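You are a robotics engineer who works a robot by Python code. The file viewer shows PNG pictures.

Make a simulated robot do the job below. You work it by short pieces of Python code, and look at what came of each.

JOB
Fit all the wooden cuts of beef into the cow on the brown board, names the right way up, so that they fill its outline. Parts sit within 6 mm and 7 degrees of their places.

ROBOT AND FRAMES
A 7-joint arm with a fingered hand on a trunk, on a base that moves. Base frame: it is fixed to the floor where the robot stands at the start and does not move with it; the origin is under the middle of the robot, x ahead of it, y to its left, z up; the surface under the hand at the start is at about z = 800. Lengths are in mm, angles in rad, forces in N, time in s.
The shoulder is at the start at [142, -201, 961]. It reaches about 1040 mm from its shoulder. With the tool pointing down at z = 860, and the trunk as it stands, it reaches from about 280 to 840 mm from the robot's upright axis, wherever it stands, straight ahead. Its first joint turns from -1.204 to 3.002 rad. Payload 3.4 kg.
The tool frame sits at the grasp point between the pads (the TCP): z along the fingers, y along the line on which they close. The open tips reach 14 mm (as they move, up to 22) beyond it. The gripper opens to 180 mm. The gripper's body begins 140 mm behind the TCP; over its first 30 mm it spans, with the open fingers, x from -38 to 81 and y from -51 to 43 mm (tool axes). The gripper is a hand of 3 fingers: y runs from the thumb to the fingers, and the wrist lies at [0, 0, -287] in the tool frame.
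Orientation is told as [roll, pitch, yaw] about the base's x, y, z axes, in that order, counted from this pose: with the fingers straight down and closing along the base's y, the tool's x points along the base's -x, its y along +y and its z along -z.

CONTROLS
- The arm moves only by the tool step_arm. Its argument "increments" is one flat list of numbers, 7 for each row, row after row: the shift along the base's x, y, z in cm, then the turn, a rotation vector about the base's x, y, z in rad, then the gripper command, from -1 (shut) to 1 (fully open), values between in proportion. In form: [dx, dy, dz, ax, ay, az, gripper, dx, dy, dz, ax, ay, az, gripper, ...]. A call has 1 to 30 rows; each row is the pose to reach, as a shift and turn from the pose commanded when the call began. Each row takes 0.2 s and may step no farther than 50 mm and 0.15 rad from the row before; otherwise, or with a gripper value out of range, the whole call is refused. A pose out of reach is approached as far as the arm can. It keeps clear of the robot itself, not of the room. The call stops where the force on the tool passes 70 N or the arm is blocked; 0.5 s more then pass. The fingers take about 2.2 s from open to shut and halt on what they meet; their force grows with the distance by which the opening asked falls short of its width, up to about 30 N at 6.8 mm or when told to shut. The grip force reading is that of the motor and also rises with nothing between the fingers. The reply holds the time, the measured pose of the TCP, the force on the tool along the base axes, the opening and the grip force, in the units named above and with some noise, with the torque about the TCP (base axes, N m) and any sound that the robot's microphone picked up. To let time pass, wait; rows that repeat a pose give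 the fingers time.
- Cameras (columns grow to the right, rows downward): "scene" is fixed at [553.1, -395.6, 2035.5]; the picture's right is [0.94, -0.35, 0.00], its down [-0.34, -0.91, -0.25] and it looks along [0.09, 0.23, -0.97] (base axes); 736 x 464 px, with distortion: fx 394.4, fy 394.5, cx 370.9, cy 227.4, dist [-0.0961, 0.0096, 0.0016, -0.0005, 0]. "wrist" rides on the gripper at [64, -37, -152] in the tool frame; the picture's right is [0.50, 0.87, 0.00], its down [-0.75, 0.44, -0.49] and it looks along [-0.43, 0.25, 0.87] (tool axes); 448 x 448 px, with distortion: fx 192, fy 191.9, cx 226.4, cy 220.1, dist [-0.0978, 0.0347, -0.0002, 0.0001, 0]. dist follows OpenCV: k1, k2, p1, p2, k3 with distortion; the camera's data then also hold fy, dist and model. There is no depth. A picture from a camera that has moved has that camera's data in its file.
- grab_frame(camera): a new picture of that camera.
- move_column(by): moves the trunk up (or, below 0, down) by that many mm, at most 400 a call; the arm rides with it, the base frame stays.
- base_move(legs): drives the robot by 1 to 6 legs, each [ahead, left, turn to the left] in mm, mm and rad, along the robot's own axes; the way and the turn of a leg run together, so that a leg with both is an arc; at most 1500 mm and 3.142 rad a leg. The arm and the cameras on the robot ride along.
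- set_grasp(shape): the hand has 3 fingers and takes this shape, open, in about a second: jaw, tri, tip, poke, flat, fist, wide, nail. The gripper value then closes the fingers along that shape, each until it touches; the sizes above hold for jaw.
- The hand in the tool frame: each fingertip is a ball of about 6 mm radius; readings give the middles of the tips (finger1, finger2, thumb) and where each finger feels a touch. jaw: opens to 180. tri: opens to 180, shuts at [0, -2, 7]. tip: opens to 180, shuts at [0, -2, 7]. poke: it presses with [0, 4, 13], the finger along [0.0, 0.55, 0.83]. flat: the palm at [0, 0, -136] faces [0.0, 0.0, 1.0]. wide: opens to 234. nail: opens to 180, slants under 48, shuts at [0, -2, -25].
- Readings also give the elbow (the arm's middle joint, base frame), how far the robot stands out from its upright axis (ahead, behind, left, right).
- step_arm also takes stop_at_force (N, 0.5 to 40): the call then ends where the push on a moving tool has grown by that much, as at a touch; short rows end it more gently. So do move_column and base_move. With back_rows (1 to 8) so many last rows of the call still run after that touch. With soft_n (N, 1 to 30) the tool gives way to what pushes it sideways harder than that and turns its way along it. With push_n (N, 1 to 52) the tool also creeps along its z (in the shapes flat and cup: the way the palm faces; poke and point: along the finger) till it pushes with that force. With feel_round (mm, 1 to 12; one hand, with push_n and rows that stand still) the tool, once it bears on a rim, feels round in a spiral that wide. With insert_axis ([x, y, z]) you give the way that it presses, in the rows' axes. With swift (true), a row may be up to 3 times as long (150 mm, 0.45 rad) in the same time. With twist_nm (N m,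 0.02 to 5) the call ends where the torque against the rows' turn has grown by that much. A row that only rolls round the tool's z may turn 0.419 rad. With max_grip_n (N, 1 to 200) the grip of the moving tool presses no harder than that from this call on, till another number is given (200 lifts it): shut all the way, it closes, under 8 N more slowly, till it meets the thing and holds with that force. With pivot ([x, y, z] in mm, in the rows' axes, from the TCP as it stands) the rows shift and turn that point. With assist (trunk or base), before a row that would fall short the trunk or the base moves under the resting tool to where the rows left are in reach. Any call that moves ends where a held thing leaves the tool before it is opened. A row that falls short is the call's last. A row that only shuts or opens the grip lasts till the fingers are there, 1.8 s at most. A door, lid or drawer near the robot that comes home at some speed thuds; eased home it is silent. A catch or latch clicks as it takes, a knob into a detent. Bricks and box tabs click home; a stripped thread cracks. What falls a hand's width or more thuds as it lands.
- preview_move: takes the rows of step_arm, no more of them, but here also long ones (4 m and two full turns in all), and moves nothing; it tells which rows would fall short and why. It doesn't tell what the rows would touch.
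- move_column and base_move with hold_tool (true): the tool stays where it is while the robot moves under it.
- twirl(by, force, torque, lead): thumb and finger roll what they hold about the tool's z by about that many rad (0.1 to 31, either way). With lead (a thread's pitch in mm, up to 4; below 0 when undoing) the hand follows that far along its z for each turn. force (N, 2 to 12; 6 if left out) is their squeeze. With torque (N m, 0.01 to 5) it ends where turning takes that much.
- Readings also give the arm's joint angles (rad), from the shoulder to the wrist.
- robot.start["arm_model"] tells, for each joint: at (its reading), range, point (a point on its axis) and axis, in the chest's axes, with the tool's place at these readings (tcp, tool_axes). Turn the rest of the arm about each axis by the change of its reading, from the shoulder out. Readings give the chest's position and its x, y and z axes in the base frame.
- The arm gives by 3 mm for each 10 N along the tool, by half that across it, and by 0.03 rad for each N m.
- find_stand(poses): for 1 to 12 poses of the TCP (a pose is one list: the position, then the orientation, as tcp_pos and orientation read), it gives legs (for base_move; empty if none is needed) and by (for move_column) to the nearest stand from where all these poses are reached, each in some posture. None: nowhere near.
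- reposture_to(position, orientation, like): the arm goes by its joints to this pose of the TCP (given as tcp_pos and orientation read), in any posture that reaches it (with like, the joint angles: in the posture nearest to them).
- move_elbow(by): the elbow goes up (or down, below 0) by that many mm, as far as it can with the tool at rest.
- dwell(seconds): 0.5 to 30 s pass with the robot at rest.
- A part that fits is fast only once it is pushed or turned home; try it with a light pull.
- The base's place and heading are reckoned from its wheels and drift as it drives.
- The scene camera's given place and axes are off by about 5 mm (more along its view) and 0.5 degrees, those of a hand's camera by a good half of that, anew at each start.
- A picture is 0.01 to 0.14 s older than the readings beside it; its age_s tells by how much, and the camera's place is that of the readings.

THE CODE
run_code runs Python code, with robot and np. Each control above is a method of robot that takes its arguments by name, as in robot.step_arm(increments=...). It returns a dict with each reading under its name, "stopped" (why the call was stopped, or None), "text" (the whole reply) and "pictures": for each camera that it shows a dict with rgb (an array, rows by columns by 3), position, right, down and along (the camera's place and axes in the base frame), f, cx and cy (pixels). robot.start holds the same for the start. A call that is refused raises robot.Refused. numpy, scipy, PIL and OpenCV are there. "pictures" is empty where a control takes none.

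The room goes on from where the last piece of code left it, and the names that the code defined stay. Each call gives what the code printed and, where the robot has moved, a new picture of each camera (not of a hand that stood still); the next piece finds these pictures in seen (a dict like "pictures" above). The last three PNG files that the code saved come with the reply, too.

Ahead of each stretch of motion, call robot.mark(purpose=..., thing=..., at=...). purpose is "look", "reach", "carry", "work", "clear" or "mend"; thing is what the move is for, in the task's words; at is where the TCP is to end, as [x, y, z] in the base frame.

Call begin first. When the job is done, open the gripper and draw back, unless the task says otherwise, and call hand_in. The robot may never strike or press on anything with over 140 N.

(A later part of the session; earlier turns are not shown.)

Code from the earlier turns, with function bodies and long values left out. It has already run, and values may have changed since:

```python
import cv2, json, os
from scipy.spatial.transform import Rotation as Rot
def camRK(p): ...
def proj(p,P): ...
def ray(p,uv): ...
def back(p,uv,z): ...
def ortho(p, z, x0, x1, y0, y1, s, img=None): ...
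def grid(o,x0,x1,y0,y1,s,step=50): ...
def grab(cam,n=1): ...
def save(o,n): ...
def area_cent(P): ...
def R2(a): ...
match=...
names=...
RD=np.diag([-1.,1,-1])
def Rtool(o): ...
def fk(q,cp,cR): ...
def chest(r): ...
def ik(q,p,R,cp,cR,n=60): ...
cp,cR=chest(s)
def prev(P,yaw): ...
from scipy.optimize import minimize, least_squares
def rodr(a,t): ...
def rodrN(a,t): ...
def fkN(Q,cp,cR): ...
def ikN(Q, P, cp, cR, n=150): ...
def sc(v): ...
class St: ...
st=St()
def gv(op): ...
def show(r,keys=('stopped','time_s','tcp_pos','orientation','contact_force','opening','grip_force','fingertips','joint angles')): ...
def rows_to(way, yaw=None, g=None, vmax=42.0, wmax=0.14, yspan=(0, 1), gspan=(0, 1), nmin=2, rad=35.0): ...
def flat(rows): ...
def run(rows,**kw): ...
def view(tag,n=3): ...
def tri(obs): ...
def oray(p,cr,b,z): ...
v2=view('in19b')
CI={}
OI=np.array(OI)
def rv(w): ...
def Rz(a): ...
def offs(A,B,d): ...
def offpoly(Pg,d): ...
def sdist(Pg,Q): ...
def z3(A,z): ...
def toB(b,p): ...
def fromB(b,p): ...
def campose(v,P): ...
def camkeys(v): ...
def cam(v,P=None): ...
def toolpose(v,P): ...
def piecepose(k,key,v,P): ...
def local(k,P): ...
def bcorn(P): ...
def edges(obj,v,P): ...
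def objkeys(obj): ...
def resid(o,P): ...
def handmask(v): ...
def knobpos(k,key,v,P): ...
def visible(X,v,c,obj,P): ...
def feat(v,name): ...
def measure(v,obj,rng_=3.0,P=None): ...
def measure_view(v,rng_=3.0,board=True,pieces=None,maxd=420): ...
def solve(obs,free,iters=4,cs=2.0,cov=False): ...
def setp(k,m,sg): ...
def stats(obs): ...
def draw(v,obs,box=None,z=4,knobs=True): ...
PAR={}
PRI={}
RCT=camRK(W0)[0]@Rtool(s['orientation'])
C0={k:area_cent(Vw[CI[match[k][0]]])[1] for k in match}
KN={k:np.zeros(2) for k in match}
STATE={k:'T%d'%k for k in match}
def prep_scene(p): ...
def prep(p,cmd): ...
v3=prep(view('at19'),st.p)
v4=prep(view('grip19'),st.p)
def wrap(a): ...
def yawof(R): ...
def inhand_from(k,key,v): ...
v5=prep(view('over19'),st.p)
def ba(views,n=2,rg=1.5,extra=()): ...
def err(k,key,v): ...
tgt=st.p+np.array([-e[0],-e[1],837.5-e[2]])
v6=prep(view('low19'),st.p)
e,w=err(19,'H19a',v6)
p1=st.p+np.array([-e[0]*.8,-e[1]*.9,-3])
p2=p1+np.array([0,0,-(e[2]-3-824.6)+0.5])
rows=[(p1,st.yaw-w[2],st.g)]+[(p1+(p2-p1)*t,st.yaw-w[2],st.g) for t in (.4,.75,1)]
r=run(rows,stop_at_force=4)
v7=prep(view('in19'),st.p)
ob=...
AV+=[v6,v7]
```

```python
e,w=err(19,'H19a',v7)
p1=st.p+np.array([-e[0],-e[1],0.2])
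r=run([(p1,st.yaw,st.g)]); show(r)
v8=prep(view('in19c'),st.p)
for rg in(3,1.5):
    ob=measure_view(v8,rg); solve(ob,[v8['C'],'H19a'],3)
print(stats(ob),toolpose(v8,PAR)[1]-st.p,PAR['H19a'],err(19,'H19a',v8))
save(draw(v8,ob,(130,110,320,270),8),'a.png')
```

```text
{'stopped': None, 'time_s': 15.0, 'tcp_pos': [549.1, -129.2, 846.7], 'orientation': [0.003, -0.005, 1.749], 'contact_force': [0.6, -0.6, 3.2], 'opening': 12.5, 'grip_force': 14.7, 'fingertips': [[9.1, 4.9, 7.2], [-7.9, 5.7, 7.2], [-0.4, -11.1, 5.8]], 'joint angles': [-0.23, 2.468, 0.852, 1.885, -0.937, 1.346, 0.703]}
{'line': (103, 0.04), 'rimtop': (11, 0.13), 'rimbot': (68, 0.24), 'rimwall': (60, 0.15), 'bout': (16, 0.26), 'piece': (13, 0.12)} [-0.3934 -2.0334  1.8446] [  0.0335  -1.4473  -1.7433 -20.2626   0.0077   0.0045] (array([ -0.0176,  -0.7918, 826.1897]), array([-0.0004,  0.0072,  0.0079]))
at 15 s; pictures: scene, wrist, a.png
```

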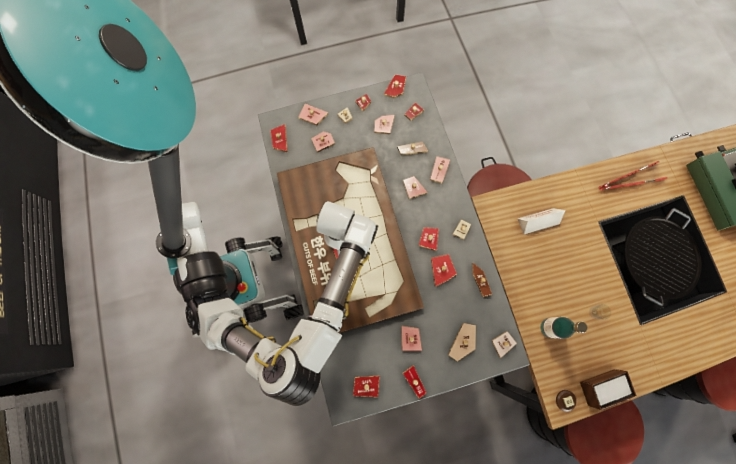

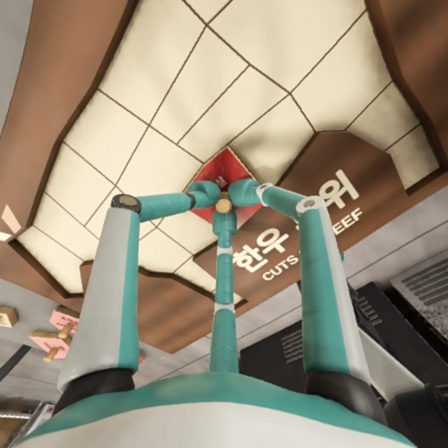

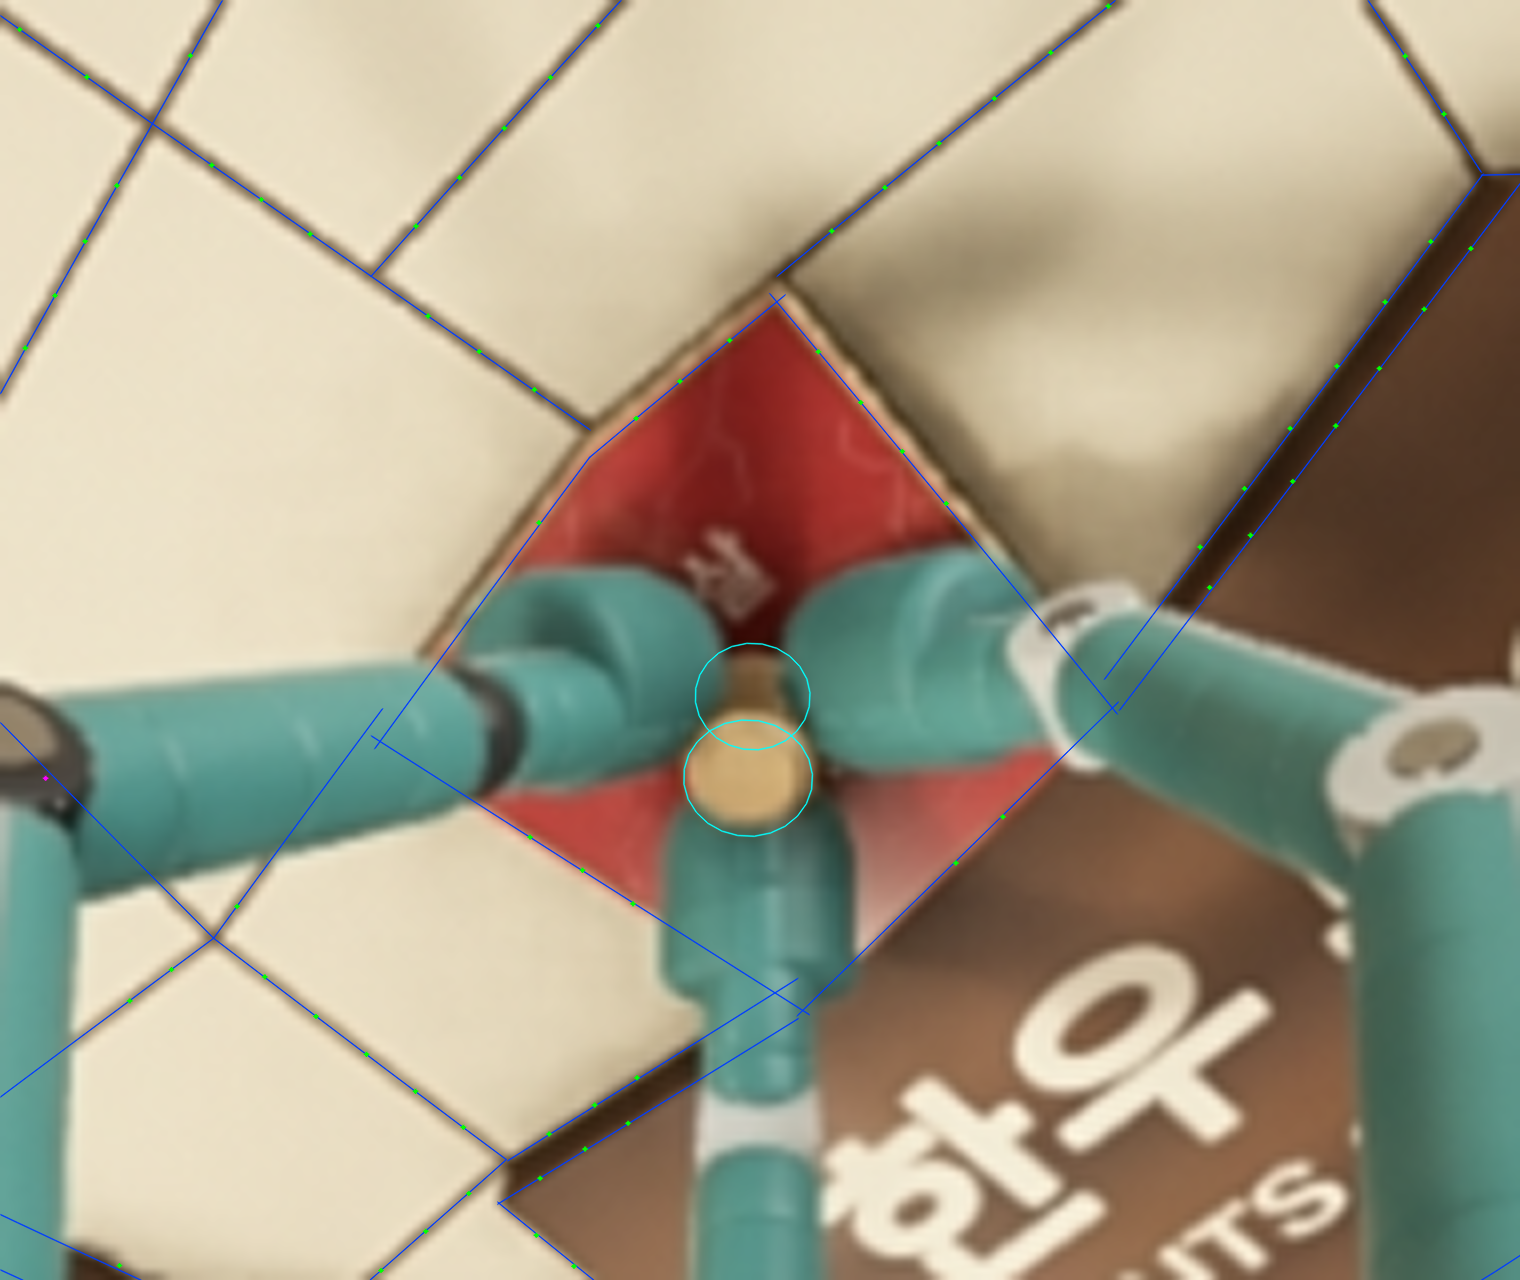

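```python
AV+=[v8]
def lin(x): return (np.clip(x,0,255)/255)**2.2
for vv,k,key in [(v2,20,'T20'),(v3,20,'T20'),(v3,19,'T19'),(v2,19,'T19')]:
    q=cam(vv); L=local(k,PAR); R,t=piecepose(k,key,vv,PAR); ss=np.arange(-6,6.01,0.25)
    wood=lin(cv2.getRectSubPix(vv['rgb'].astype(np.float32),(3,3),tuple(map(float,proj(q,t+[0,0,22])))).mean((0,1)))
    for a,b in zip(L,np.roll(L,-1,0)):
        tt=(b-a)/np.linalg.norm(b-a); n=np.array([tt[1],-tt[0]]); nw=R@np.r_[n,0]; mid=R@np.r_[(a+b)/2,0]+t
        facing=(q['position']-mid)@nw
        if facing>-5: continue
        Pq=a+(b-a)*np.linspace(.15,.85,40)[:,None,None]+ss[None,:,None]*n
        uv=proj(q,np.concatenate([Pq,np.zeros(Pq.shape[:2]+(1,))],2)@R.T+t).astype(np.float32)
        ok=handmask(vv)[uv[...,1].astype(int),uv[...,0].astype(int)].max(1)==0
        if ok.sum()<8: continue
        pr=lin(cv2.remap(vv['rgb'].astype(np.float32),uv[...,0],uv[...,1],cv2.INTER_LINEAR))[ok].mean(0)
        E=np.array([pr[4:8].mean(0),wood,pr[-12:-8].mean(0)]).T
        A_=np.r_[E,np.ones((1,3))*2]; co=np.linalg.lstsq(A_,np.r_[pr.T,2*np.ones((1,len(ss)))],rcond=None)[0]
        m=(ss>-4)&(ss<3.5)
        print(vv['tag'],k,ok.sum(),'paint edge',round(ss[m][0]-.125+co[0][m].sum()*.25,2),'wood w',round(co[1][m].sum()*.25,2),'outer',round(ss[m][-1]+.125-co[2][m].sum()*.25,2))
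```

```text
in19b 20 40 paint edge -0.97 wood w 0.18 outer -0.78
in19b 20 19 paint edge -0.75 wood w 0.17 outer -0.58
at19 20 40 paint edge -0.91 wood w 0.03 outer -0.88
at19 20 12 paint edge -0.9 wood w 0.16 outer -0.74
at19 19 34 paint edge -1.26 wood w 0.23 outer -1.03
at19 19 26 paint edge -0.67 wood w 0.0 outer -0.66
in19b 19 22 paint edge -1.2 wood w 0.39 outer -0.81
in19b 19 23 paint edge -0.96 wood w 0.16 outer -0.8
at 15 s; pictures: none, as the robot has not moved
```

```python
GAP=0.7; TH=11.6; setp('zp',826.2,1.0)
e,w=err(19,'H19a',v8)
p1=st.p+np.array([-e[0],-e[1],0.7])
r=run([(p1,st.yaw-w[2],st.g)]); show(r)
v9=prep(view('in19d'),st.p)
for rg in(3,1.5):
    ob=measure_view(v9,rg); solve(ob,[v9['C'],'H19a'],3)
e,w=err(19,'H19a',v9); print(stats(ob),toolpose(v9,PAR)[1]-st.p,PAR['H19a'],e,w)
if np.hypot(*e[:2])<0.55:
    robot.mark(purpose='clear',thing='navel piece',at=[float(st.p[0]),float(st.p[1]),890.])
    r=run([(st.p.copy(),st.yaw,gv(30))]); show(r)
    setp('P19',[*(C0[19]+e[:2]),w[2]],[2,2,.05]); STATE[19]='P19'
    v10=prep(view('rel19'),st.p)
    for rg in(3,1.5):
        ob=measure_view(v10,rg); solve(ob,[v10['C'],'P19','zp'],3)
    print(stats(ob),err(19,'P19',v10)); save(draw(v10,ob,(130,110,320,270),8),'a.png')
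```

```text
{'stopped': None, 'time_s': 15.4, 'tcp_pos': [547.5, -127.5, 846.5], 'orientation': [0.001, -0.005, 1.741], 'contact_force': [0.6, -0.9, 1.5], 'opening': 12.4, 'grip_force': 15.1, 'fingertips': [[9.2, 3.3, 7.1], [-7.9, 5.7, 7.2], [-0.4, -11.1, 5.8]], 'joint angles': [-0.248, 2.468, 0.866, 1.883, -0.944, 1.351, 0.719]}
{'line': (101, 0.04), 'rimtop': (10, 0.08), 'rimbot': (69, 0.18), 'rimwall': (58, 0.17), 'bout': (16, 0.22), 'piece': (13, 0.17)} [-0.5493 -1.334   1.3738] [  0.0809  -1.5222  -1.7347 -20.4202   0.0035   0.0062] [ -0.1023   0.7413 826.2603] [-0.0018  0.0035  0.0099]
at 15 s; pictures: scene, wrist
```

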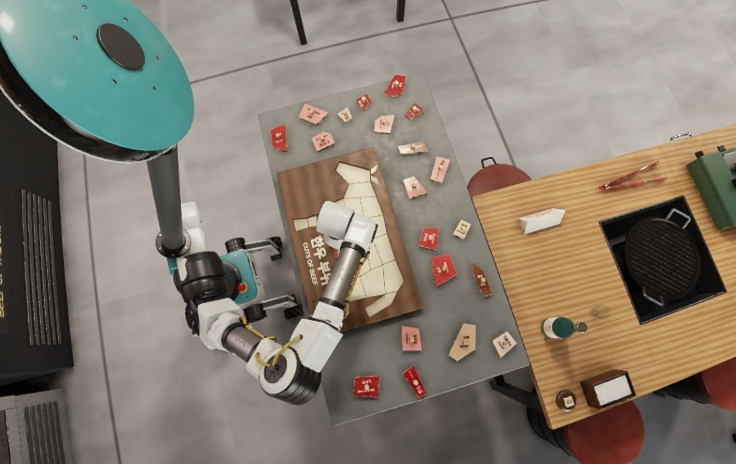

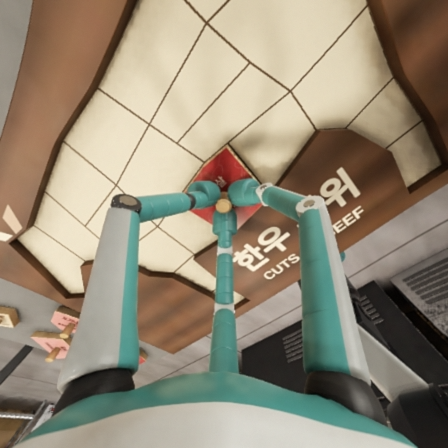

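```python
robot.mark(purpose='clear',thing='navel piece',at=[float(st.p[0]),float(st.p[1]),890.])
r=run([(st.p.copy(),st.yaw,gv(30))]); show(r)
setp('P19',[*(C0[19]+e[:2]),w[2]],[2,2,.05]); STATE[19]='P19'
v10=prep(view('rel19'),st.p)
for rg in(3,1.5):
    ob=measure_view(v10,rg); solve(ob,[v10['C'],'P19','zp'],3)
print(stats(ob),err(19,'P19',v10)); save(draw(v10,ob,(130,110,320,270),8),'a.png')
AV+=[v9,v10]
ob,sd=ba(AV,2,1.5)
for k in ['zf','zr','zt','zp','dr','dpr','dpl','wb','rb','M','T21','P19']: print(k,PAR[k],sd[k])
print(err(19,'P19',v10))
for x in AV[2:]:
    rr=x['r']; Rt,t=toolpose(x,PAR); p,R,pts,ax=fk(np.array(rr['joint angles']),*chest(rr))
    print('%-7s'%x['tag'],'cmd',(t-x['cmd']).round(1),'cam',(t-x['tcps'][0]).round(1),'tcp',(t-x['tcps'][1]).round(1),'fk',(t-p).round(1),Rot.from_matrix(Rt).as_euler('xyz'))
```

```text
{'stopped': None, 'time_s': 16.7, 'tcp_pos': [548.5, -127.8, 846.4], 'orientation': [0.001, -0.005, 1.741], 'contact_force': [-0.1, 0.0, -0.7], 'opening': 30.9, 'grip_force': 0.0, 'fingertips': [[19.2, 11.5, 7.2], [-17.4, 10.4, 6.9], [0.3, -21.9, 7.5]], 'joint angles': [-0.25, 2.468, 0.866, 1.883, -0.944, 1.349, 0.721]}
{'line': (107, 0.04), 'rimtop': (11, 0.18), 'rimbot': (68, 0.23), 'rimwall': (57, 0.13), 'bout': (15, 0.23), 'piece': (16, 0.07)} (array([ -0.3274,   0.9378, 825.981 ]), array([0.    , 0.    , 0.0149]))
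{'line': (857, 0.03), 'rimtop': (186, 0.14), 'rimbot': (524, 0.16), 'bout': (357, 0.16), 'piece': (575, 0.08), 'rimwall': (382, 0.15)}
zf [814.2887] [0.6024]
zr [824.6741] [0.5987]
zt [809.1533] [0.5851]
zp [825.9133] [0.5818]
dr [0.1593] [0.0866]
dpr [1.1917] [0.1222]
dpl [-0.013] [0.2772]
wb [-0.0533  0.0141] [0.0813 0.12  ]
rb [0.1155] [0.031]
M [ 0.0014  0.0018  0.0002  2.2064  1.1053 -0.8205] [0.0006 0.0017 0.003  0.7546 0.706  0.8952]
T21 [ 612.3123 -580.8946   -2.9353] [1.7768 1.9228 0.0045]
P19 [ 550.311  -127.8368    0.0136] [0.2022 0.1858 0.0073]
(array([ -0.3187,   0.9216, 825.9133]), array([0.    , 0.    , 0.0136]))
start   cmd [1.3 0.4 0.1] cam [ 0.1 -0.2  0.6] tcp [1.3 0.4 0.1] fk [ 4.9 -4.6 -2.2] [-0.0005  0.0007 -0.0008]
in19a   cmd [-0.5  0.2  0.4] cam [-0.7 -0.4 -0.6] tcp [ 0.6 -0.4  1. ] fk [ 4.8 -4.8 -4.1] [ 0.0008  0.0015 -0.0007]
in19b   cmd [-0.8  1.5  0.5] cam [-0.9 -2.2 -0.2] tcp [ 1.3  0.9 -0.7] fk [ 4.  -4.  -4.6] [ 0.0004  0.0017 -0.0012]
at19    cmd [-0.3  0.8  1.4] cam [-1.4 -1.2 -0.4] tcp [ 0.9 -0.5 -1.2] fk [ 4.  -4.1 -5. ] [ 0.0004  0.0024 -0.0016]
grip19  cmd [0.2 0.2 0.7] cam [-0.8 -1.3 -1.3] tcp [ 0.9  1.3 -0.9] fk [ 3.9 -4.  -4.7] [ 0.0002  0.0024 -0.002 ]
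over19  cmd [-1.6  1.4  0.5] cam [-1.8 -1.  -0.4] tcp [0.9 0.  0.1] fk [ 4.  -4.1 -3.2] [ 0.0006 -0.0045  1.7513]
low19   cmd [-0.5  0.4  1.1] cam [-0.8 -1.2 -0.3] tcp [-0.4  0.2  0.1] fk [ 4.5 -4.  -2.3] [ 0.0016 -0.0051  1.7506]
in19    cmd [-0.5 -0.7  2.2] cam [ 0.4 -1.3 -0.9] tcp [ 0.   0.9 -0.2] fk [ 5.  -4.6 -3.2] [ 0.0004 -0.0051  1.7508]
in19c   cmd [-0.6 -1.3  1.8] cam [ 0.7 -1.7 -0.9] tcp [-0.1 -0.  -0.3] fk [ 4.1 -4.4 -3.6] [ 0.0004 -0.0045  1.7505]
in19d   cmd [-0.8 -0.6  1.3] cam [ 0.4 -0.5 -2.1] tcp [ 1.4 -0.3  0.1] fk [ 3.6 -4.7 -3.2] [ 0.0012 -0.0043  1.744 ]
rel19   cmd [-0.4  0.2  0.8] cam [ 0.2 -0.2 -2.2] tcp [ 0.7  0.9 -0.3] fk [ 3.7 -4.4 -2.7] [ 0.0011 -0.0053  1.7419]
at 17 s; pictures: scene, wrist, a.png
```

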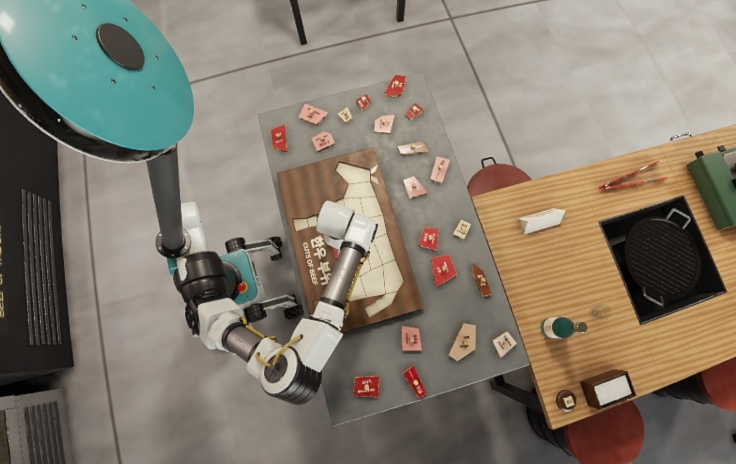

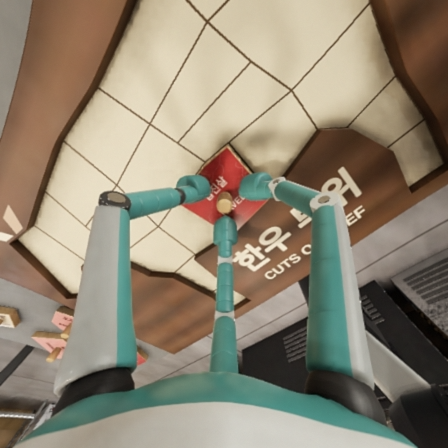

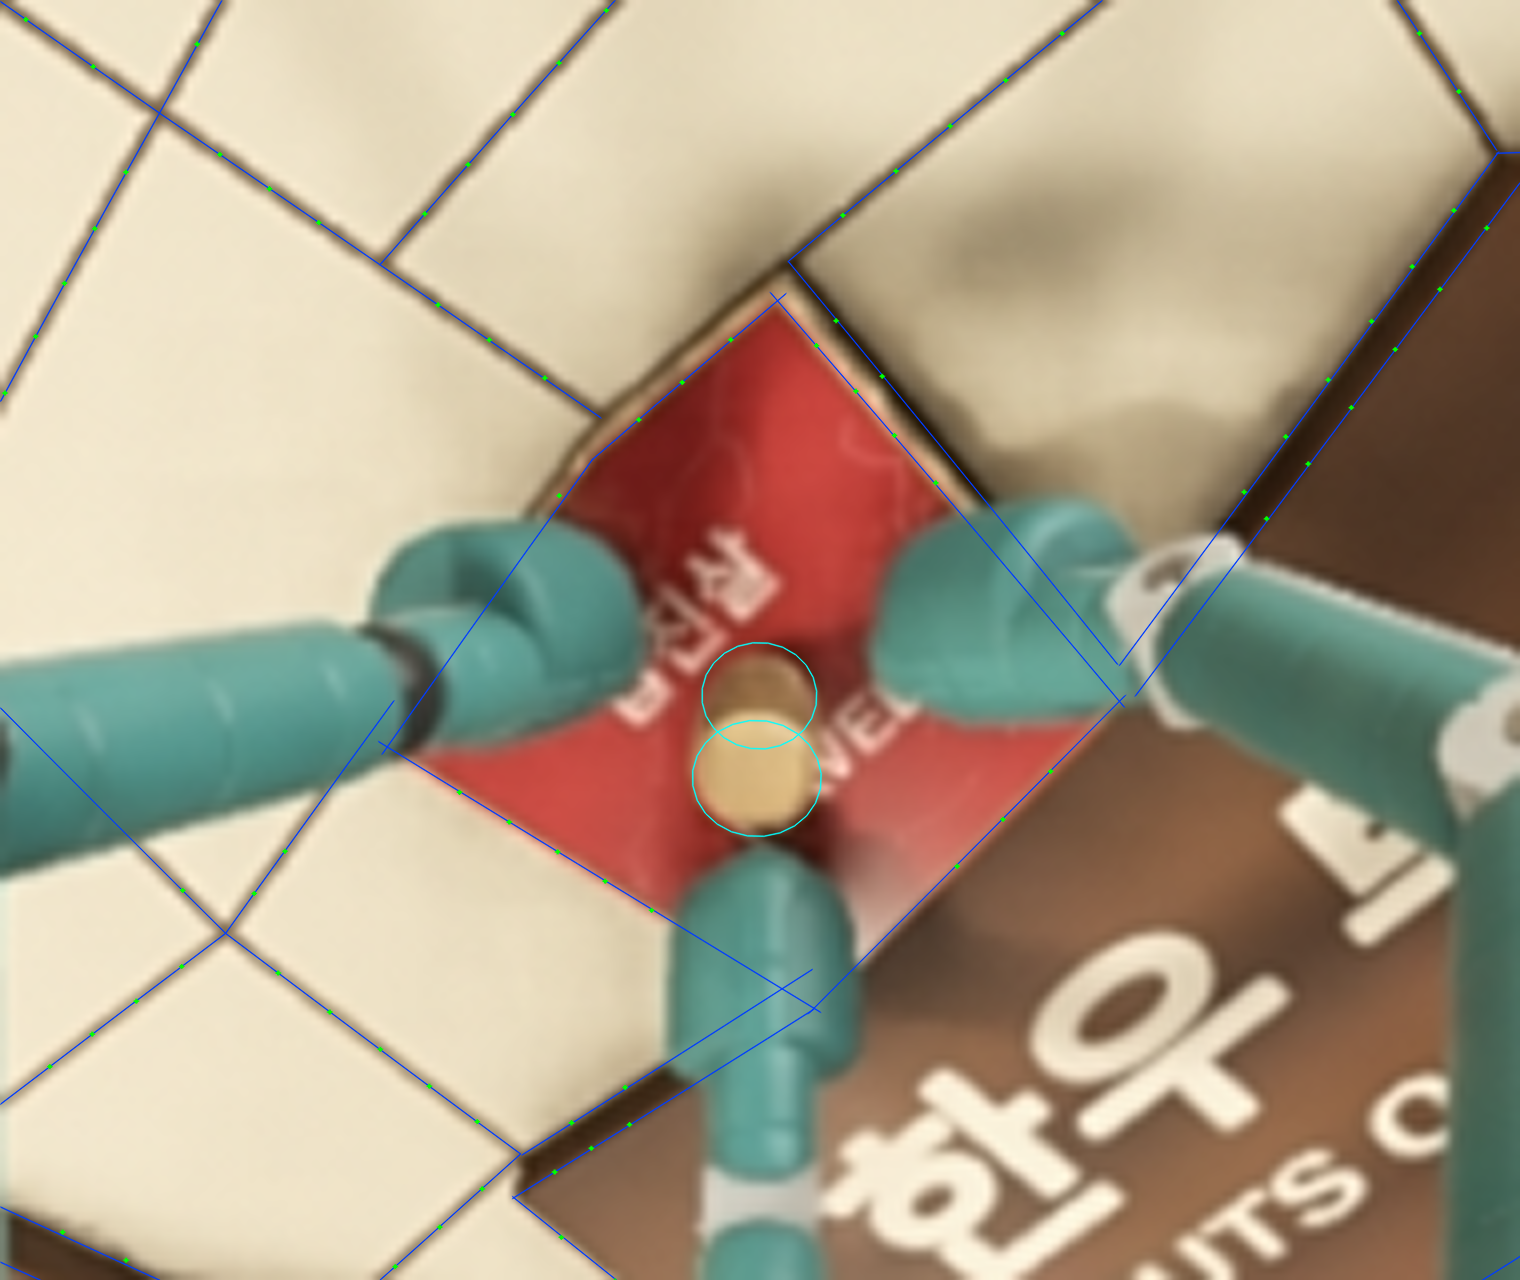

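```python
src2=r'''
def handmask(v):
    if 'mask' in v: return v['mask']
    im=v['rgb']; m=np.zeros(im.shape[:2],np.uint8)
    if v['kind']=='wrist':
        teal=((im[...,1]-im[...,0]>12)&(im[...,2]-im[...,0]>6)).astype(np.uint8); teal[:120]=0; teal[:165,330:]=0
        teal=cv2.morphologyEx(teal,cv2.MORPH_OPEN,np.ones((2,2),np.uint8))
        op=v['r']['opening']; a=(min(op,60)-12.5)/24.5
        m=teal.copy()
        L0=np.array([(110,200),(115,193),(136,194),(142,204),(139,260),(139,370),(130,385),(56,392),(80,300)]); L1=np.array([(90,198),(96,188),(122,189),(127,200),(128,260),(137,370),(130,385),(50,400),(70,300)])
        R0=np.array([(297,203),(304,193),(322,193),(328,205),(352,300),(368,385),(305,378),(302,300)]); R1=np.array([(313,198),(320,188),(344,188),(350,205),(366,300),(383,395),(305,378),(311,300)])
        J0=np.array([(255,190),(262,183),(271,182),(272,187),(300,195),(298,220),(264,207)]); J1=np.array([(271,182),(278,175),(288,174),(290,180),(318,190),(314,212),(280,201)])
        K0=np.array([(140,197),(186,192),(196,198),(195,208),(140,222)]); K1=np.array([(125,193),(172,186),(182,191),(181,201),(125,218)])
        for pg in (L0+(L1-L0)*a,R0+(R1-R0)*a,J0+(J1-J0)*a,K0+(K1-K0)*a,[(217,238),(233,238),(238,375),(209,375)],[(0,448),(0,436),(60,398),(130,380),(224,368),(310,380),(380,398),(448,440),(448,448)]):
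            cv2.fillPoly(m,[np.round(pg).astype(np.int32)],1)
        m=cv2.dilate(m,np.ones((3,3),np.uint8))
        mm=m.copy(); mm[160:240,175:275]=0; m=np.maximum(m,cv2.dilate(mm,np.ones((5,5),np.uint8)))
    elif 'occ' in v: m=v['occ'].astype(np.uint8)
    m[:4]=1; m[-4:]=1; m[:,:4]=1; m[:,-4:]=1
    v['mask']=m; return m
def path_rows(way,yaw=None,g=None,y0=15.,y1=30.,g0=0.,g1=0.,vmax=46.,wmax=0.145,v0=8.,v1=4.,rad=40.):
    pts=[st.p.copy()]+[np.array(w,float) for w in way]; path=[pts[0]]
    for i in range(1,len(pts)-1):
        a,b,c=pts[i-1:i+2]; la,lc=np.linalg.norm(b-a),np.linalg.norm(c-b)
        if la<1e-6 or lc<1e-6: continue
        A=b+(a-b)/la*min(rad,la*0.5); C=b+(c-b)/lc*min(rad,lc*0.5)
        for t in np.linspace(0,1,12): path.append((1-t)**2*A+2*t*(1-t)*b+t*t*C)
    path.append(pts[-1]); path=np.array(path)
    d=np.r_[0,np.cumsum(np.linalg.norm(np.diff(path,axis=0),axis=1))]; L=d[-1]
    u=np.linspace(0,L,1501); Pu=np.stack([np.interp(u,d,path[:,i]) for i in range(3)],1)
    def ramp(a,b):
        if a+b>0.8*L: f=0.8*L/(a+b); a*=f; b*=f
        return np.clip((u-a)/(L-a-b),0,1)
    Yu=(0 if yaw is None else yaw-st.yaw)*ramp(y0,y1); Gu=st.g+((st.g if g is None else g)-st.g)*ramp(g0,g1)
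    vl=np.minimum(vmax,np.minimum(v0+0.7*u,v1+0.6*(L-u)))[1:]
    cost=np.maximum.reduce([np.diff(u)/vl,np.abs(np.diff(Yu))/wmax,np.abs(np.diff(Gu))/0.17])+1e-9
    T=np.r_[0,np.cumsum(cost)]; n=max(1,int(np.ceil(T[-1]))); uu=np.interp(np.arange(1,n+1)/n*T[-1],T,u)
    return [(np.array([np.interp(x,u,Pu[:,i]) for i in range(3)]),st.yaw+np.interp(x,u,Yu),float(np.interp(x,u,Gu))) for x in uu]
def knobs_update():
    for k in match: KN[k]=area_cent(local(k,PAR))[1]
def vis_err(k,h):
    # worst corner uncertainty (mm) of piece k held at angle h, seen past the closed fingers
    L=offpoly(local(k,PAR),-1.0); A=L; B=np.roll(L,-1,0); I=np.diag([1/.5**2,1/.5**2,1/.04**2])
    def uv(Q): return proj(CAMT,np.c_[(Q-KN[k])@R2(h).T+GO,np.full(len(Q),-20.4)])
    for a,b in zip(A,B):
        l=np.linalg.norm(b-a); t=(b-a)/l; n=np.array([t[1],-t[0]]); Q=a+t*np.arange(3.5,l-3.5,1.)[:,None]; ok=np.ones(len(Q),bool)
        for d in(-1.5,0,1.5): w=np.round(uv(Q+d*n)).astype(int); ok&=CLOSED[w[:,1],w[:,0]]==0
        if ok.sum()<4: continue
        J=np.c_[np.tile(n,(ok.sum(),1)),Q[ok,0]*n[1]-Q[ok,1]*n[0]]; I+=J.T@J/ok.sum()/(0.15**2+0.6**2/ok.sum())
    Cv=np.linalg.inv(I); return max(np.sqrt(np.trace(M@Cv@M.T)) for M in [np.array([[1,0,-p[1]],[0,1,p[0]]]) for p in L])
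def knob_clear(k,yaw):
    c=C0[k]+KN[k]; best=99
    for j,key in STATE.items():
        if j==k or key[0]!='P': continue
        d=PAR[key][:2]+KN[j]-c
        for a in yaw+np.radians([30,150,270]):
            x,y=d@R2(a); best=min(best,np.hypot(max(x-36,6-x,0),max(abs(y)-11,0))-7.2)
    return best
def basepose(): return np.array(st.r['robot x, y, heading'],float)
def q7at(Pw):
    cp_,cR_=chest(st.r); Pw=np.array([fromB(PAR[st.B],np.array(p,float)) for p in Pw])
    Q,e,mar,el,RR=ikN(np.tile(np.array(st.r['joint angles'],float),(len(Pw),1)),Pw,cp_,cR_,80)
    f=np.array([Q[i,6]+yawof(RR[i]@RD.T) for i in range(len(Pw))]); hd=basepose()[2]
    return hd+2.0+wrap(f-hd-2.0),mar.min(1),e
def plan_yaw(k,fp=None,fl=None,verbose=True,nxt=None):
    T=PAR[STATE[k]]; f,mar,e=q7at([[*T[:2],830],[*C0[k],846]]); fp=f[0] if fp is None else fp; fl=f[1] if fl is None else fl
    out=[]; free=np.linalg.norm(T[:2]-st.p[:2])/46*0.145+0.3; free2=np.linalg.norm(T[:2]-C0[k])/46*0.145+0.3
    VE={h:vis_err(k,np.radians(h)) for h in range(0,360,5)}
    for h in VE:
        cl=knob_clear(k,-np.radians(h))
        for m in(-1,0,1,2):
            yl=-np.radians(h)+2*np.pi*m
            for n in(-2,-1,0,1,2):
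                yp=yl+T[2]+2*np.pi*n
                if abs(fp-yp)>2.7 or abs(fl-yl)>2.7 or abs(yp-yl)>4.2: continue
                ve=np.mean([VE[(h+d)%360] for d in(-5,0,5)])
                c=max(abs(yp-st.yaw)-free,0)+0.25*abs(yp-st.yaw)+max(abs(yp-yl)-free2,0)+0.3*abs(yp-yl)+5*ve+0.4*max(0,6-cl)+0.04*(fl-yl)**2
                out.append((c,yp,yl,ve,cl))
    out.sort(); c,yp,yl,ve,cl=out[0]
    if verbose: print('piece',k,names[match[k][0]],'yaw now %.2f pick %.2f place %.2f vis %.2f clear %.1f'%(st.yaw,yp,yl,ve,cl),'q7',round(fp-yp,2),round(fl-yl,2),'margins',mar.round(2),e.round(1))
    return yp,yl
def fit(v,free,rgs=(3,1.5),**kw):
    for rg in rgs:
        ob=measure_view(v,rg,**kw); solve(ob,[v['C']]+list(free),3)
    v['st']=stats(ob); return ob
def snap(tag):
    x=prep(view(tag),st.p); return x
def tocmd(pw): return fromB(PAR[st.B],np.array(pw,float))-st.e
def upd_e(v): st.e=fromB(PAR[st.B],toolpose(v,PAR)[1])-st.p; st.ey=wrap(yawof(toolpose(v,PAR)[0])-PAR[st.B][2]-st.yaw)
def nm(k): return names[match[k][0]]+' piece'
def checked(rows):
    if len(rows)>30: pr=robot.preview_move(increments=flat(rows[len(rows)%2-1::2] if len(rows)%2 else rows[1::2]))
    else: pr=robot.preview_move(increments=flat(rows))
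    if 'every row is in reach' not in pr['text']: raise RuntimeError(pr['text'][:700])
    return rows
ZC=905.; ZT=892.; ZG=829.6
def reach(k,yp,z=ZG,op=34):
    T=PAR[STATE[k]]; kp=T[:2]+R2(T[2])@KN[k]; tp=tocmd([*(kp-R2(yp)@GO),z]); zt=max(ZT,z)
    way=([[st.p[0],st.p[1],zt]] if st.p[2]<zt-8 else [])+([[tp[0],tp[1],zt]] if z<zt-8 else [])+[tp]
    rows=checked(path_rows(way,yaw=yp-PAR[st.B][2],g=gv(op),y0=22 if st.p[2]<870 else 0,y1=25 if z<850 else 3,g0=25,g1=30,v1=6))
    robot.mark(purpose='reach',thing=nm(k),at=[float(tp[0]),float(tp[1]),ZG])
    r=run(rows)
    if r['stopped']: raise RuntimeError(r['stopped'])
    return look_piece(k)
def look_piece(k,rgs=(4,2.5,1.5)):
    v=snap('at%d'%k); key=STATE[k]; old=PAR[key].copy(); setp(key,old,[3,3,.04])
    ob=fit(v,[key],rgs); upd_e(v); st.v=v; st.ob=ob
    T=PAR[key]; Rt,t=toolpose(v,PAR); d=T[:2]+R2(T[2])@KN[k]-(t[:2]+Rt[:2,:2]@GO)
    n=sum(len(o['i']) for o in ob if o['obj'][:2]==('piece',k))
    print(' at',k,'off',d.round(2),'z',t[2].round(1),'moved',(T-old).round(3),'n',n,'e',st.e.round(1),v['st'],'F',st.r['contact_force']); st.d=np.r_[d,ZG-t[2]]; return v
def grip(k):
    d=Rz(-PAR[st.B][2])@st.d; key=STATE[k]
    if abs(d[2])>6: rows=path_rows([st.p+d],v0=12,v1=6)
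    elif np.linalg.norm(d)>0.8: rows=[(st.p+d,st.yaw,gv(24))]
    else: rows=[]
    p=rows[-1][0] if rows else st.p.copy()
    r=run(rows+[(p,st.yaw,-1.0)],max_grip_n=15)
    fk_='F%d_%d'%(k,len(PAR)); setp(fk_,[*PAR[key],PAR['zt'][0]+.2,0,0],[2,2,.04,.3,.008,.008]); STATE[k]=fk_
    v=snap('grip%d'%k); Rt,t=toolpose(v,PAR)
    ob=fit(v,[fk_],(3,2,1.5)); upd_e(v); st.v=v; st.ob=ob
    H=inhand_from(k,fk_,v); st.H=H; n=sum(len(o['i']) for o in ob if o['obj'][:2]==('piece',k))
    print(' grip',k,'op',r['opening'],r['grip_force'],'knob',(H[:2]+R2(H[2])@KN[k]).round(2),'H',H.round(3),'turned',round(PAR[fk_][2]-PAR[key][2],3),'n',n,'F',r['contact_force'])
    if not 9<r['opening']<16: raise RuntimeError('odd opening')
    return v
def clearances(k,x):
    # gaps (mm) from piece k at pose x to the rim and to each placed neighbour
    W=PAR['V'].reshape(-1,2); L=offpoly(local(k,PAR),-GAP); Pg=L@R2(x[2]).T+x[:2]; out={}
    def dense(Pg): return np.concatenate([np.linspace(a,b,5,endpoint=False) for a,b in zip(Pg,np.roll(Pg,-1,0))])
    D=dense(Pg); rim=offpoly(W[OI],PAR['dr'][0]); out['rim']=np.r_[-sdist(rim,D),sdist(Pg,rim)]
    for j,key in STATE.items():
        if j==k or key[0]!='P' or len(set(CI[match[j][0]])&set(CI[match[k][0]]))<1: continue
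        y=PAR[key]; Q=offpoly(local(j,PAR),-GAP)@R2(y[2]).T+y[:2]; out[j]=np.r_[sdist(Q,D),sdist(Pg,Q)]
    return out
def aim(k,wn=0.12,cap=1.3):
    def f(x):
        g=np.concatenate(list(clearances(k,np.r_[C0[k]+x[:2],x[2]/40]).values()))
        return np.exp(-np.minimum(g,4)/0.45).sum()+wn*(x@x)
    x=minimize(f,np.zeros(3),method='Nelder-Mead',options=dict(xatol=.02,fatol=1e-4,initial_simplex=np.r_[np.zeros((1,3)),np.eye(3)*.5])).x
    x=np.array([x[0],x[1],x[2]/40]); return x
def gaps(k,x): return {j:round(float(g.min()),2) for j,g in clearances(k,np.r_[C0[k]+x[:2],x[2]]).items() if g.min()<4}
def carry(k,yl,zh=3.5):
    H=st.H; st.aim=aim(k); y=yl+wrap(st.aim[2]-H[2]-yl)
    tp=tocmd([*(C0[k]+st.aim[:2]-R2(y)@H[:2]),PAR['zp'][0]+TH+zh-H[3]])
    way=([[st.p[0],st.p[1],ZC]] if st.p[2]<ZC-8 else [])+[[tp[0],tp[1],ZC],tp]
    rows=checked(path_rows(way,yaw=y-PAR[st.B][2],y0=22 if st.p[2]<870 else 0,y1=32,v1=2.5))
    robot.mark(purpose='carry',thing=nm(k),at=[float(tp[0]),float(tp[1]),float(tp[2]-TH-zh)])
    r=run(rows)
    if r['stopped']: raise RuntimeError(r['stopped'])
    hk='H%d_%d'%(k,len(PAR)); setp(hk,H,[.4,.4,.02,.35,.01,.01]); STATE[k]=hk
    return look_held(k,(4,2.5,1.5))
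def look_held(k,rgs=(2.5,1.5)):
    v=snap('held%d'%k); hk=STATE[k]; ob=fit(v,[hk],rgs); upd_e(v); st.v=v; st.ob=ob
    e,w=err(k,hk,v); st.x=np.r_[e[:2],w[2]]; st.h=e[2]-PAR['zp'][0]; st.w=w; n=sum(len(o['i']) for o in ob if o['obj'][:2]==('piece',k))
    print(' held',k,'x',st.x.round(3),'aim',st.aim.round(3),'h %.2f'%st.h,'tilt',w[:2].round(3),'gaps',gaps(k,st.x),'dH',(PAR[hk]-st.H).round(3),'n',n,'e',st.e.round(1),'F',st.r['contact_force']); return v
def step_to(k,h,x=None,gain=1.0,force=None,first=None):
    x=st.aim if x is None else x; d=(x-st.x)*gain; Rb=R2(-PAR[st.B][2]); p1=st.p+np.r_[Rb@d[:2],0]; y=st.yaw+d[2]; dz=h-st.h
    if abs(dz)<3.5: rows=[(p1+[0,0,dz],y,st.g)]
    else:
        z1=-min(1.5,max(st.h-TH-1,0)) if first is None else first
        rows=[(p1+[0,0,z1],y,st.g)]+[(p1+[0,0,z1+(dz-z1)*t],y,st.g) for t in(.3,.62,.88,1)]
    r=run(rows,**({} if force is None else dict(stop_at_force=force)))
    return look_held(k)
def release(k,op=26):
    robot.mark(purpose='clear',thing=nm(k),at=[float(st.p[0]),float(st.p[1]),ZT])
    r=run([(st.p.copy(),st.yaw,gv(op))]); key='P%d'%k; setp(key,[*(C0[k]+st.x[:2]),st.x[2]],[.8,.8,.03]); STATE[k]=key
    v=snap('rel%d'%k); ob=fit(v,[key],(2.5,1.5)); upd_e(v); st.v=v; st.ob=ob; x=PAR[key]-np.r_[C0[k],0]
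    print(' placed',k,x.round(3),'gaps',gaps(k,x),v['st'],'t',r['time_s']); PRI[key]=(PAR[key].copy(),np.array([1,1,.03])); return v
def pic(n='a.png',box=(130,110,320,270),z=6): save(draw(st.v,st.ob,box,z),n)
'''
open('lib2.py','w').write(src2); exec(src2)
for x in AV[4:]: x.pop('mask',None)
knobs_update(); print({k:KN[k].round(1).tolist() for k in KN})
for x,key in((v5,'H19a'),): print(PAR[key][:2]+R2(PAR[key][2])@KN[19])
H=inhand_from(19,'F19a',v4); GO=H[:2]+R2(H[2])@KN[19]; print(GO)
q=cam(v4); Rt,t=toolpose(v4,PAR); CAMT=dict(q); CAMT['position']=Rt.T@(q['position']-t)
for k_ in('right','down','along'): CAMT[k_]=Rt.T@q[k_]
CLOSED=handmask(v4).copy()
o=v4['rgb'].copy(); o[CLOSED>0]=o[CLOSED>0]*0.5+[0,0,120]; o2=v10['rgb'].copy(); m=handmask(v10); o2[m>0]=o2[m>0]*.5+[0,0,120]
save(cv2.resize(np.hstack([o[140:400,40:400],o2[140:400,40:400]]),None,fx=2.6,fy=2.6),'a.png')
upd_e(v10)
for k in match: 
    ve=[vis_err(k,np.radians(h)) for h in range(0,360,15)]; print(k,round(min(ve),2),round(np.median(ve),2),round(max(ve),2),end=' | ')
print(); yp,yl=plan_yaw(21)
```

```text
{1: [-1.5, 1.2], 2: [-0.9, 1.0], 3: [-0.0, -0.5], 4: [-1.4, -1.5], 5: [-0.0, 0.1], 6: [0.0, 0.9], 7: [-2.5, -1.5], 8: [-1.6, 0.3], 9: [-0.3, 0.5], 10: [-1.1, 0.7], 11: [0.1, 0.4], 12: [-1.3, 0.8], 13: [0.1, 0.3], 14: [0.1, 0.1], 15: [-0.3, -0.2], 16: [-1.4, 1.1], 17: [-3.1, 0.8], 18: [-0.9, 0.3], 19: [-0.5, 0.4], 20: [-1.2, 1.6], 21: [-0.5, 0.9]}
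[-0.0288 -1.1547]
[-0.1158 -1.21  ]
1 0.24 0.28 0.54 | 2 0.24 0.28 0.53 | 3 0.3 0.36 0.65 | 4 0.36 0.55 0.82 | 5 0.33 0.45 0.81 | 6 0.28 0.33 0.42 | 7 0.29 0.43 0.68 | 8 0.28 0.34 0.56 | 9 0.26 0.31 0.55 | 10 0.27 0.32 0.53 | 11 0.27 0.34 0.59 | 12 0.28 0.33 0.56 | 13 0.33 0.47 0.62 | 14 0.25 0.3 0.42 | 15 0.24 0.29 0.56 | 16 0.28 0.32 0.56 | 17 0.27 0.31 0.36 | 18 0.28 0.35 0.59 | 19 0.26 0.32 0.48 | 20 0.27 0.33 0.48 | 21 0.28 0.34 0.51 | 
piece 21 tenderloin yaw now 1.74 pick 1.34 place 4.28 vis 0.29 clear 50.3 q7 -0.01 -1.96 margins [0.49 0.21] [0.  0.1]
at 17 s; pictures: a.png
```

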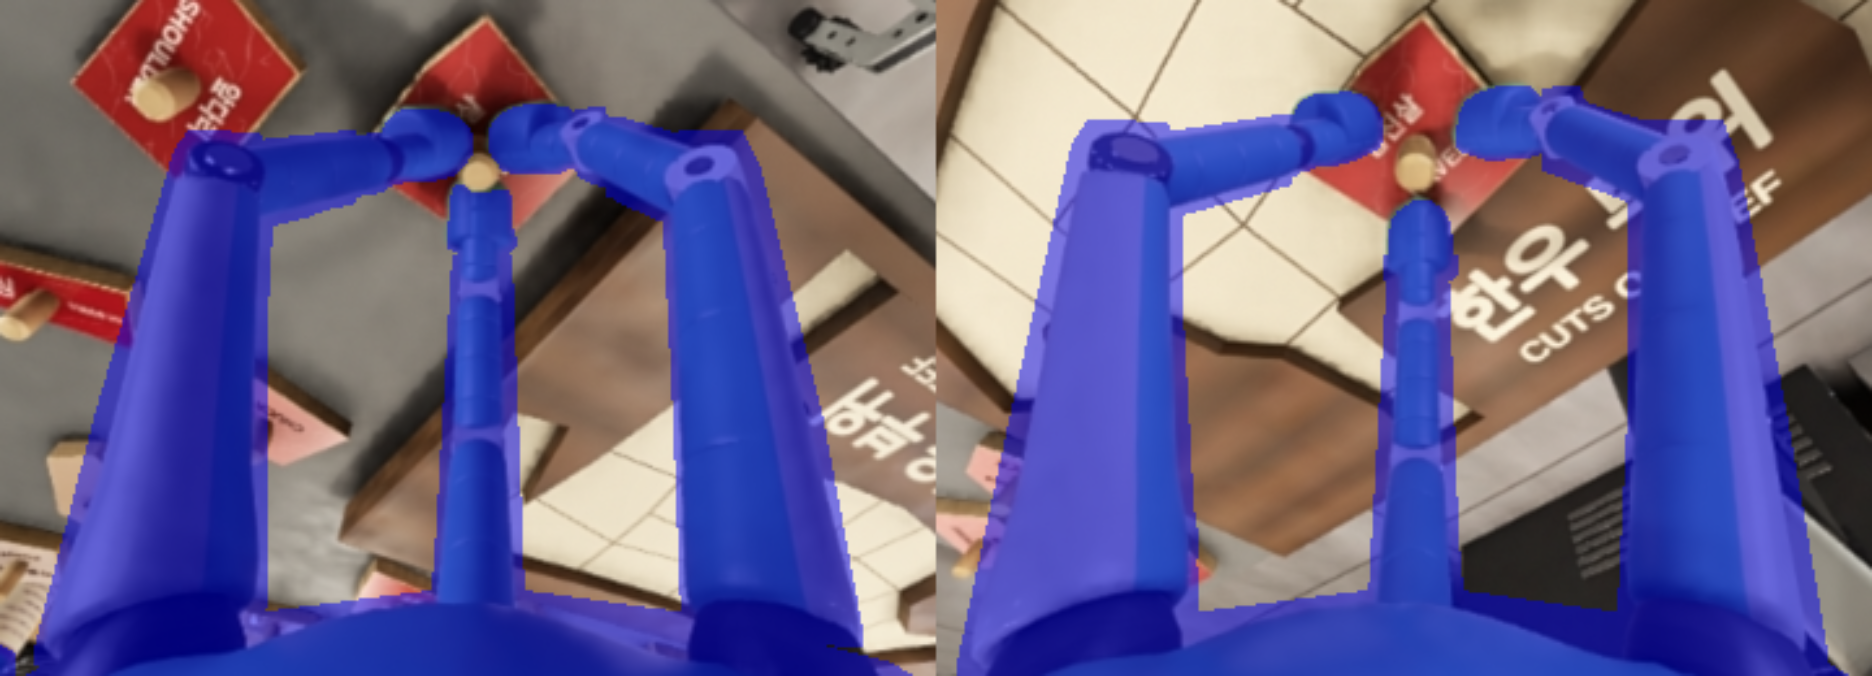

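```python
reach(21,yp); pic(box=(100,90,350,300))
```

```text
at 21 off [0.64 0.08] z 827.1 moved [-0.562  0.219 -0.002] n 19 e [-1.6  0.4 -1.7] {'line': (1, 1.29), 'rimtop': (7, 0.67), 'rimbot': (4, 0.67), 'rimwall': (2, 0.15), 'bout': (7, 0.24), 'piece': (64, 0.38)} F [0.8, -0.1, -0.7]
at 21 s; pictures: scene, wrist, a.png
```

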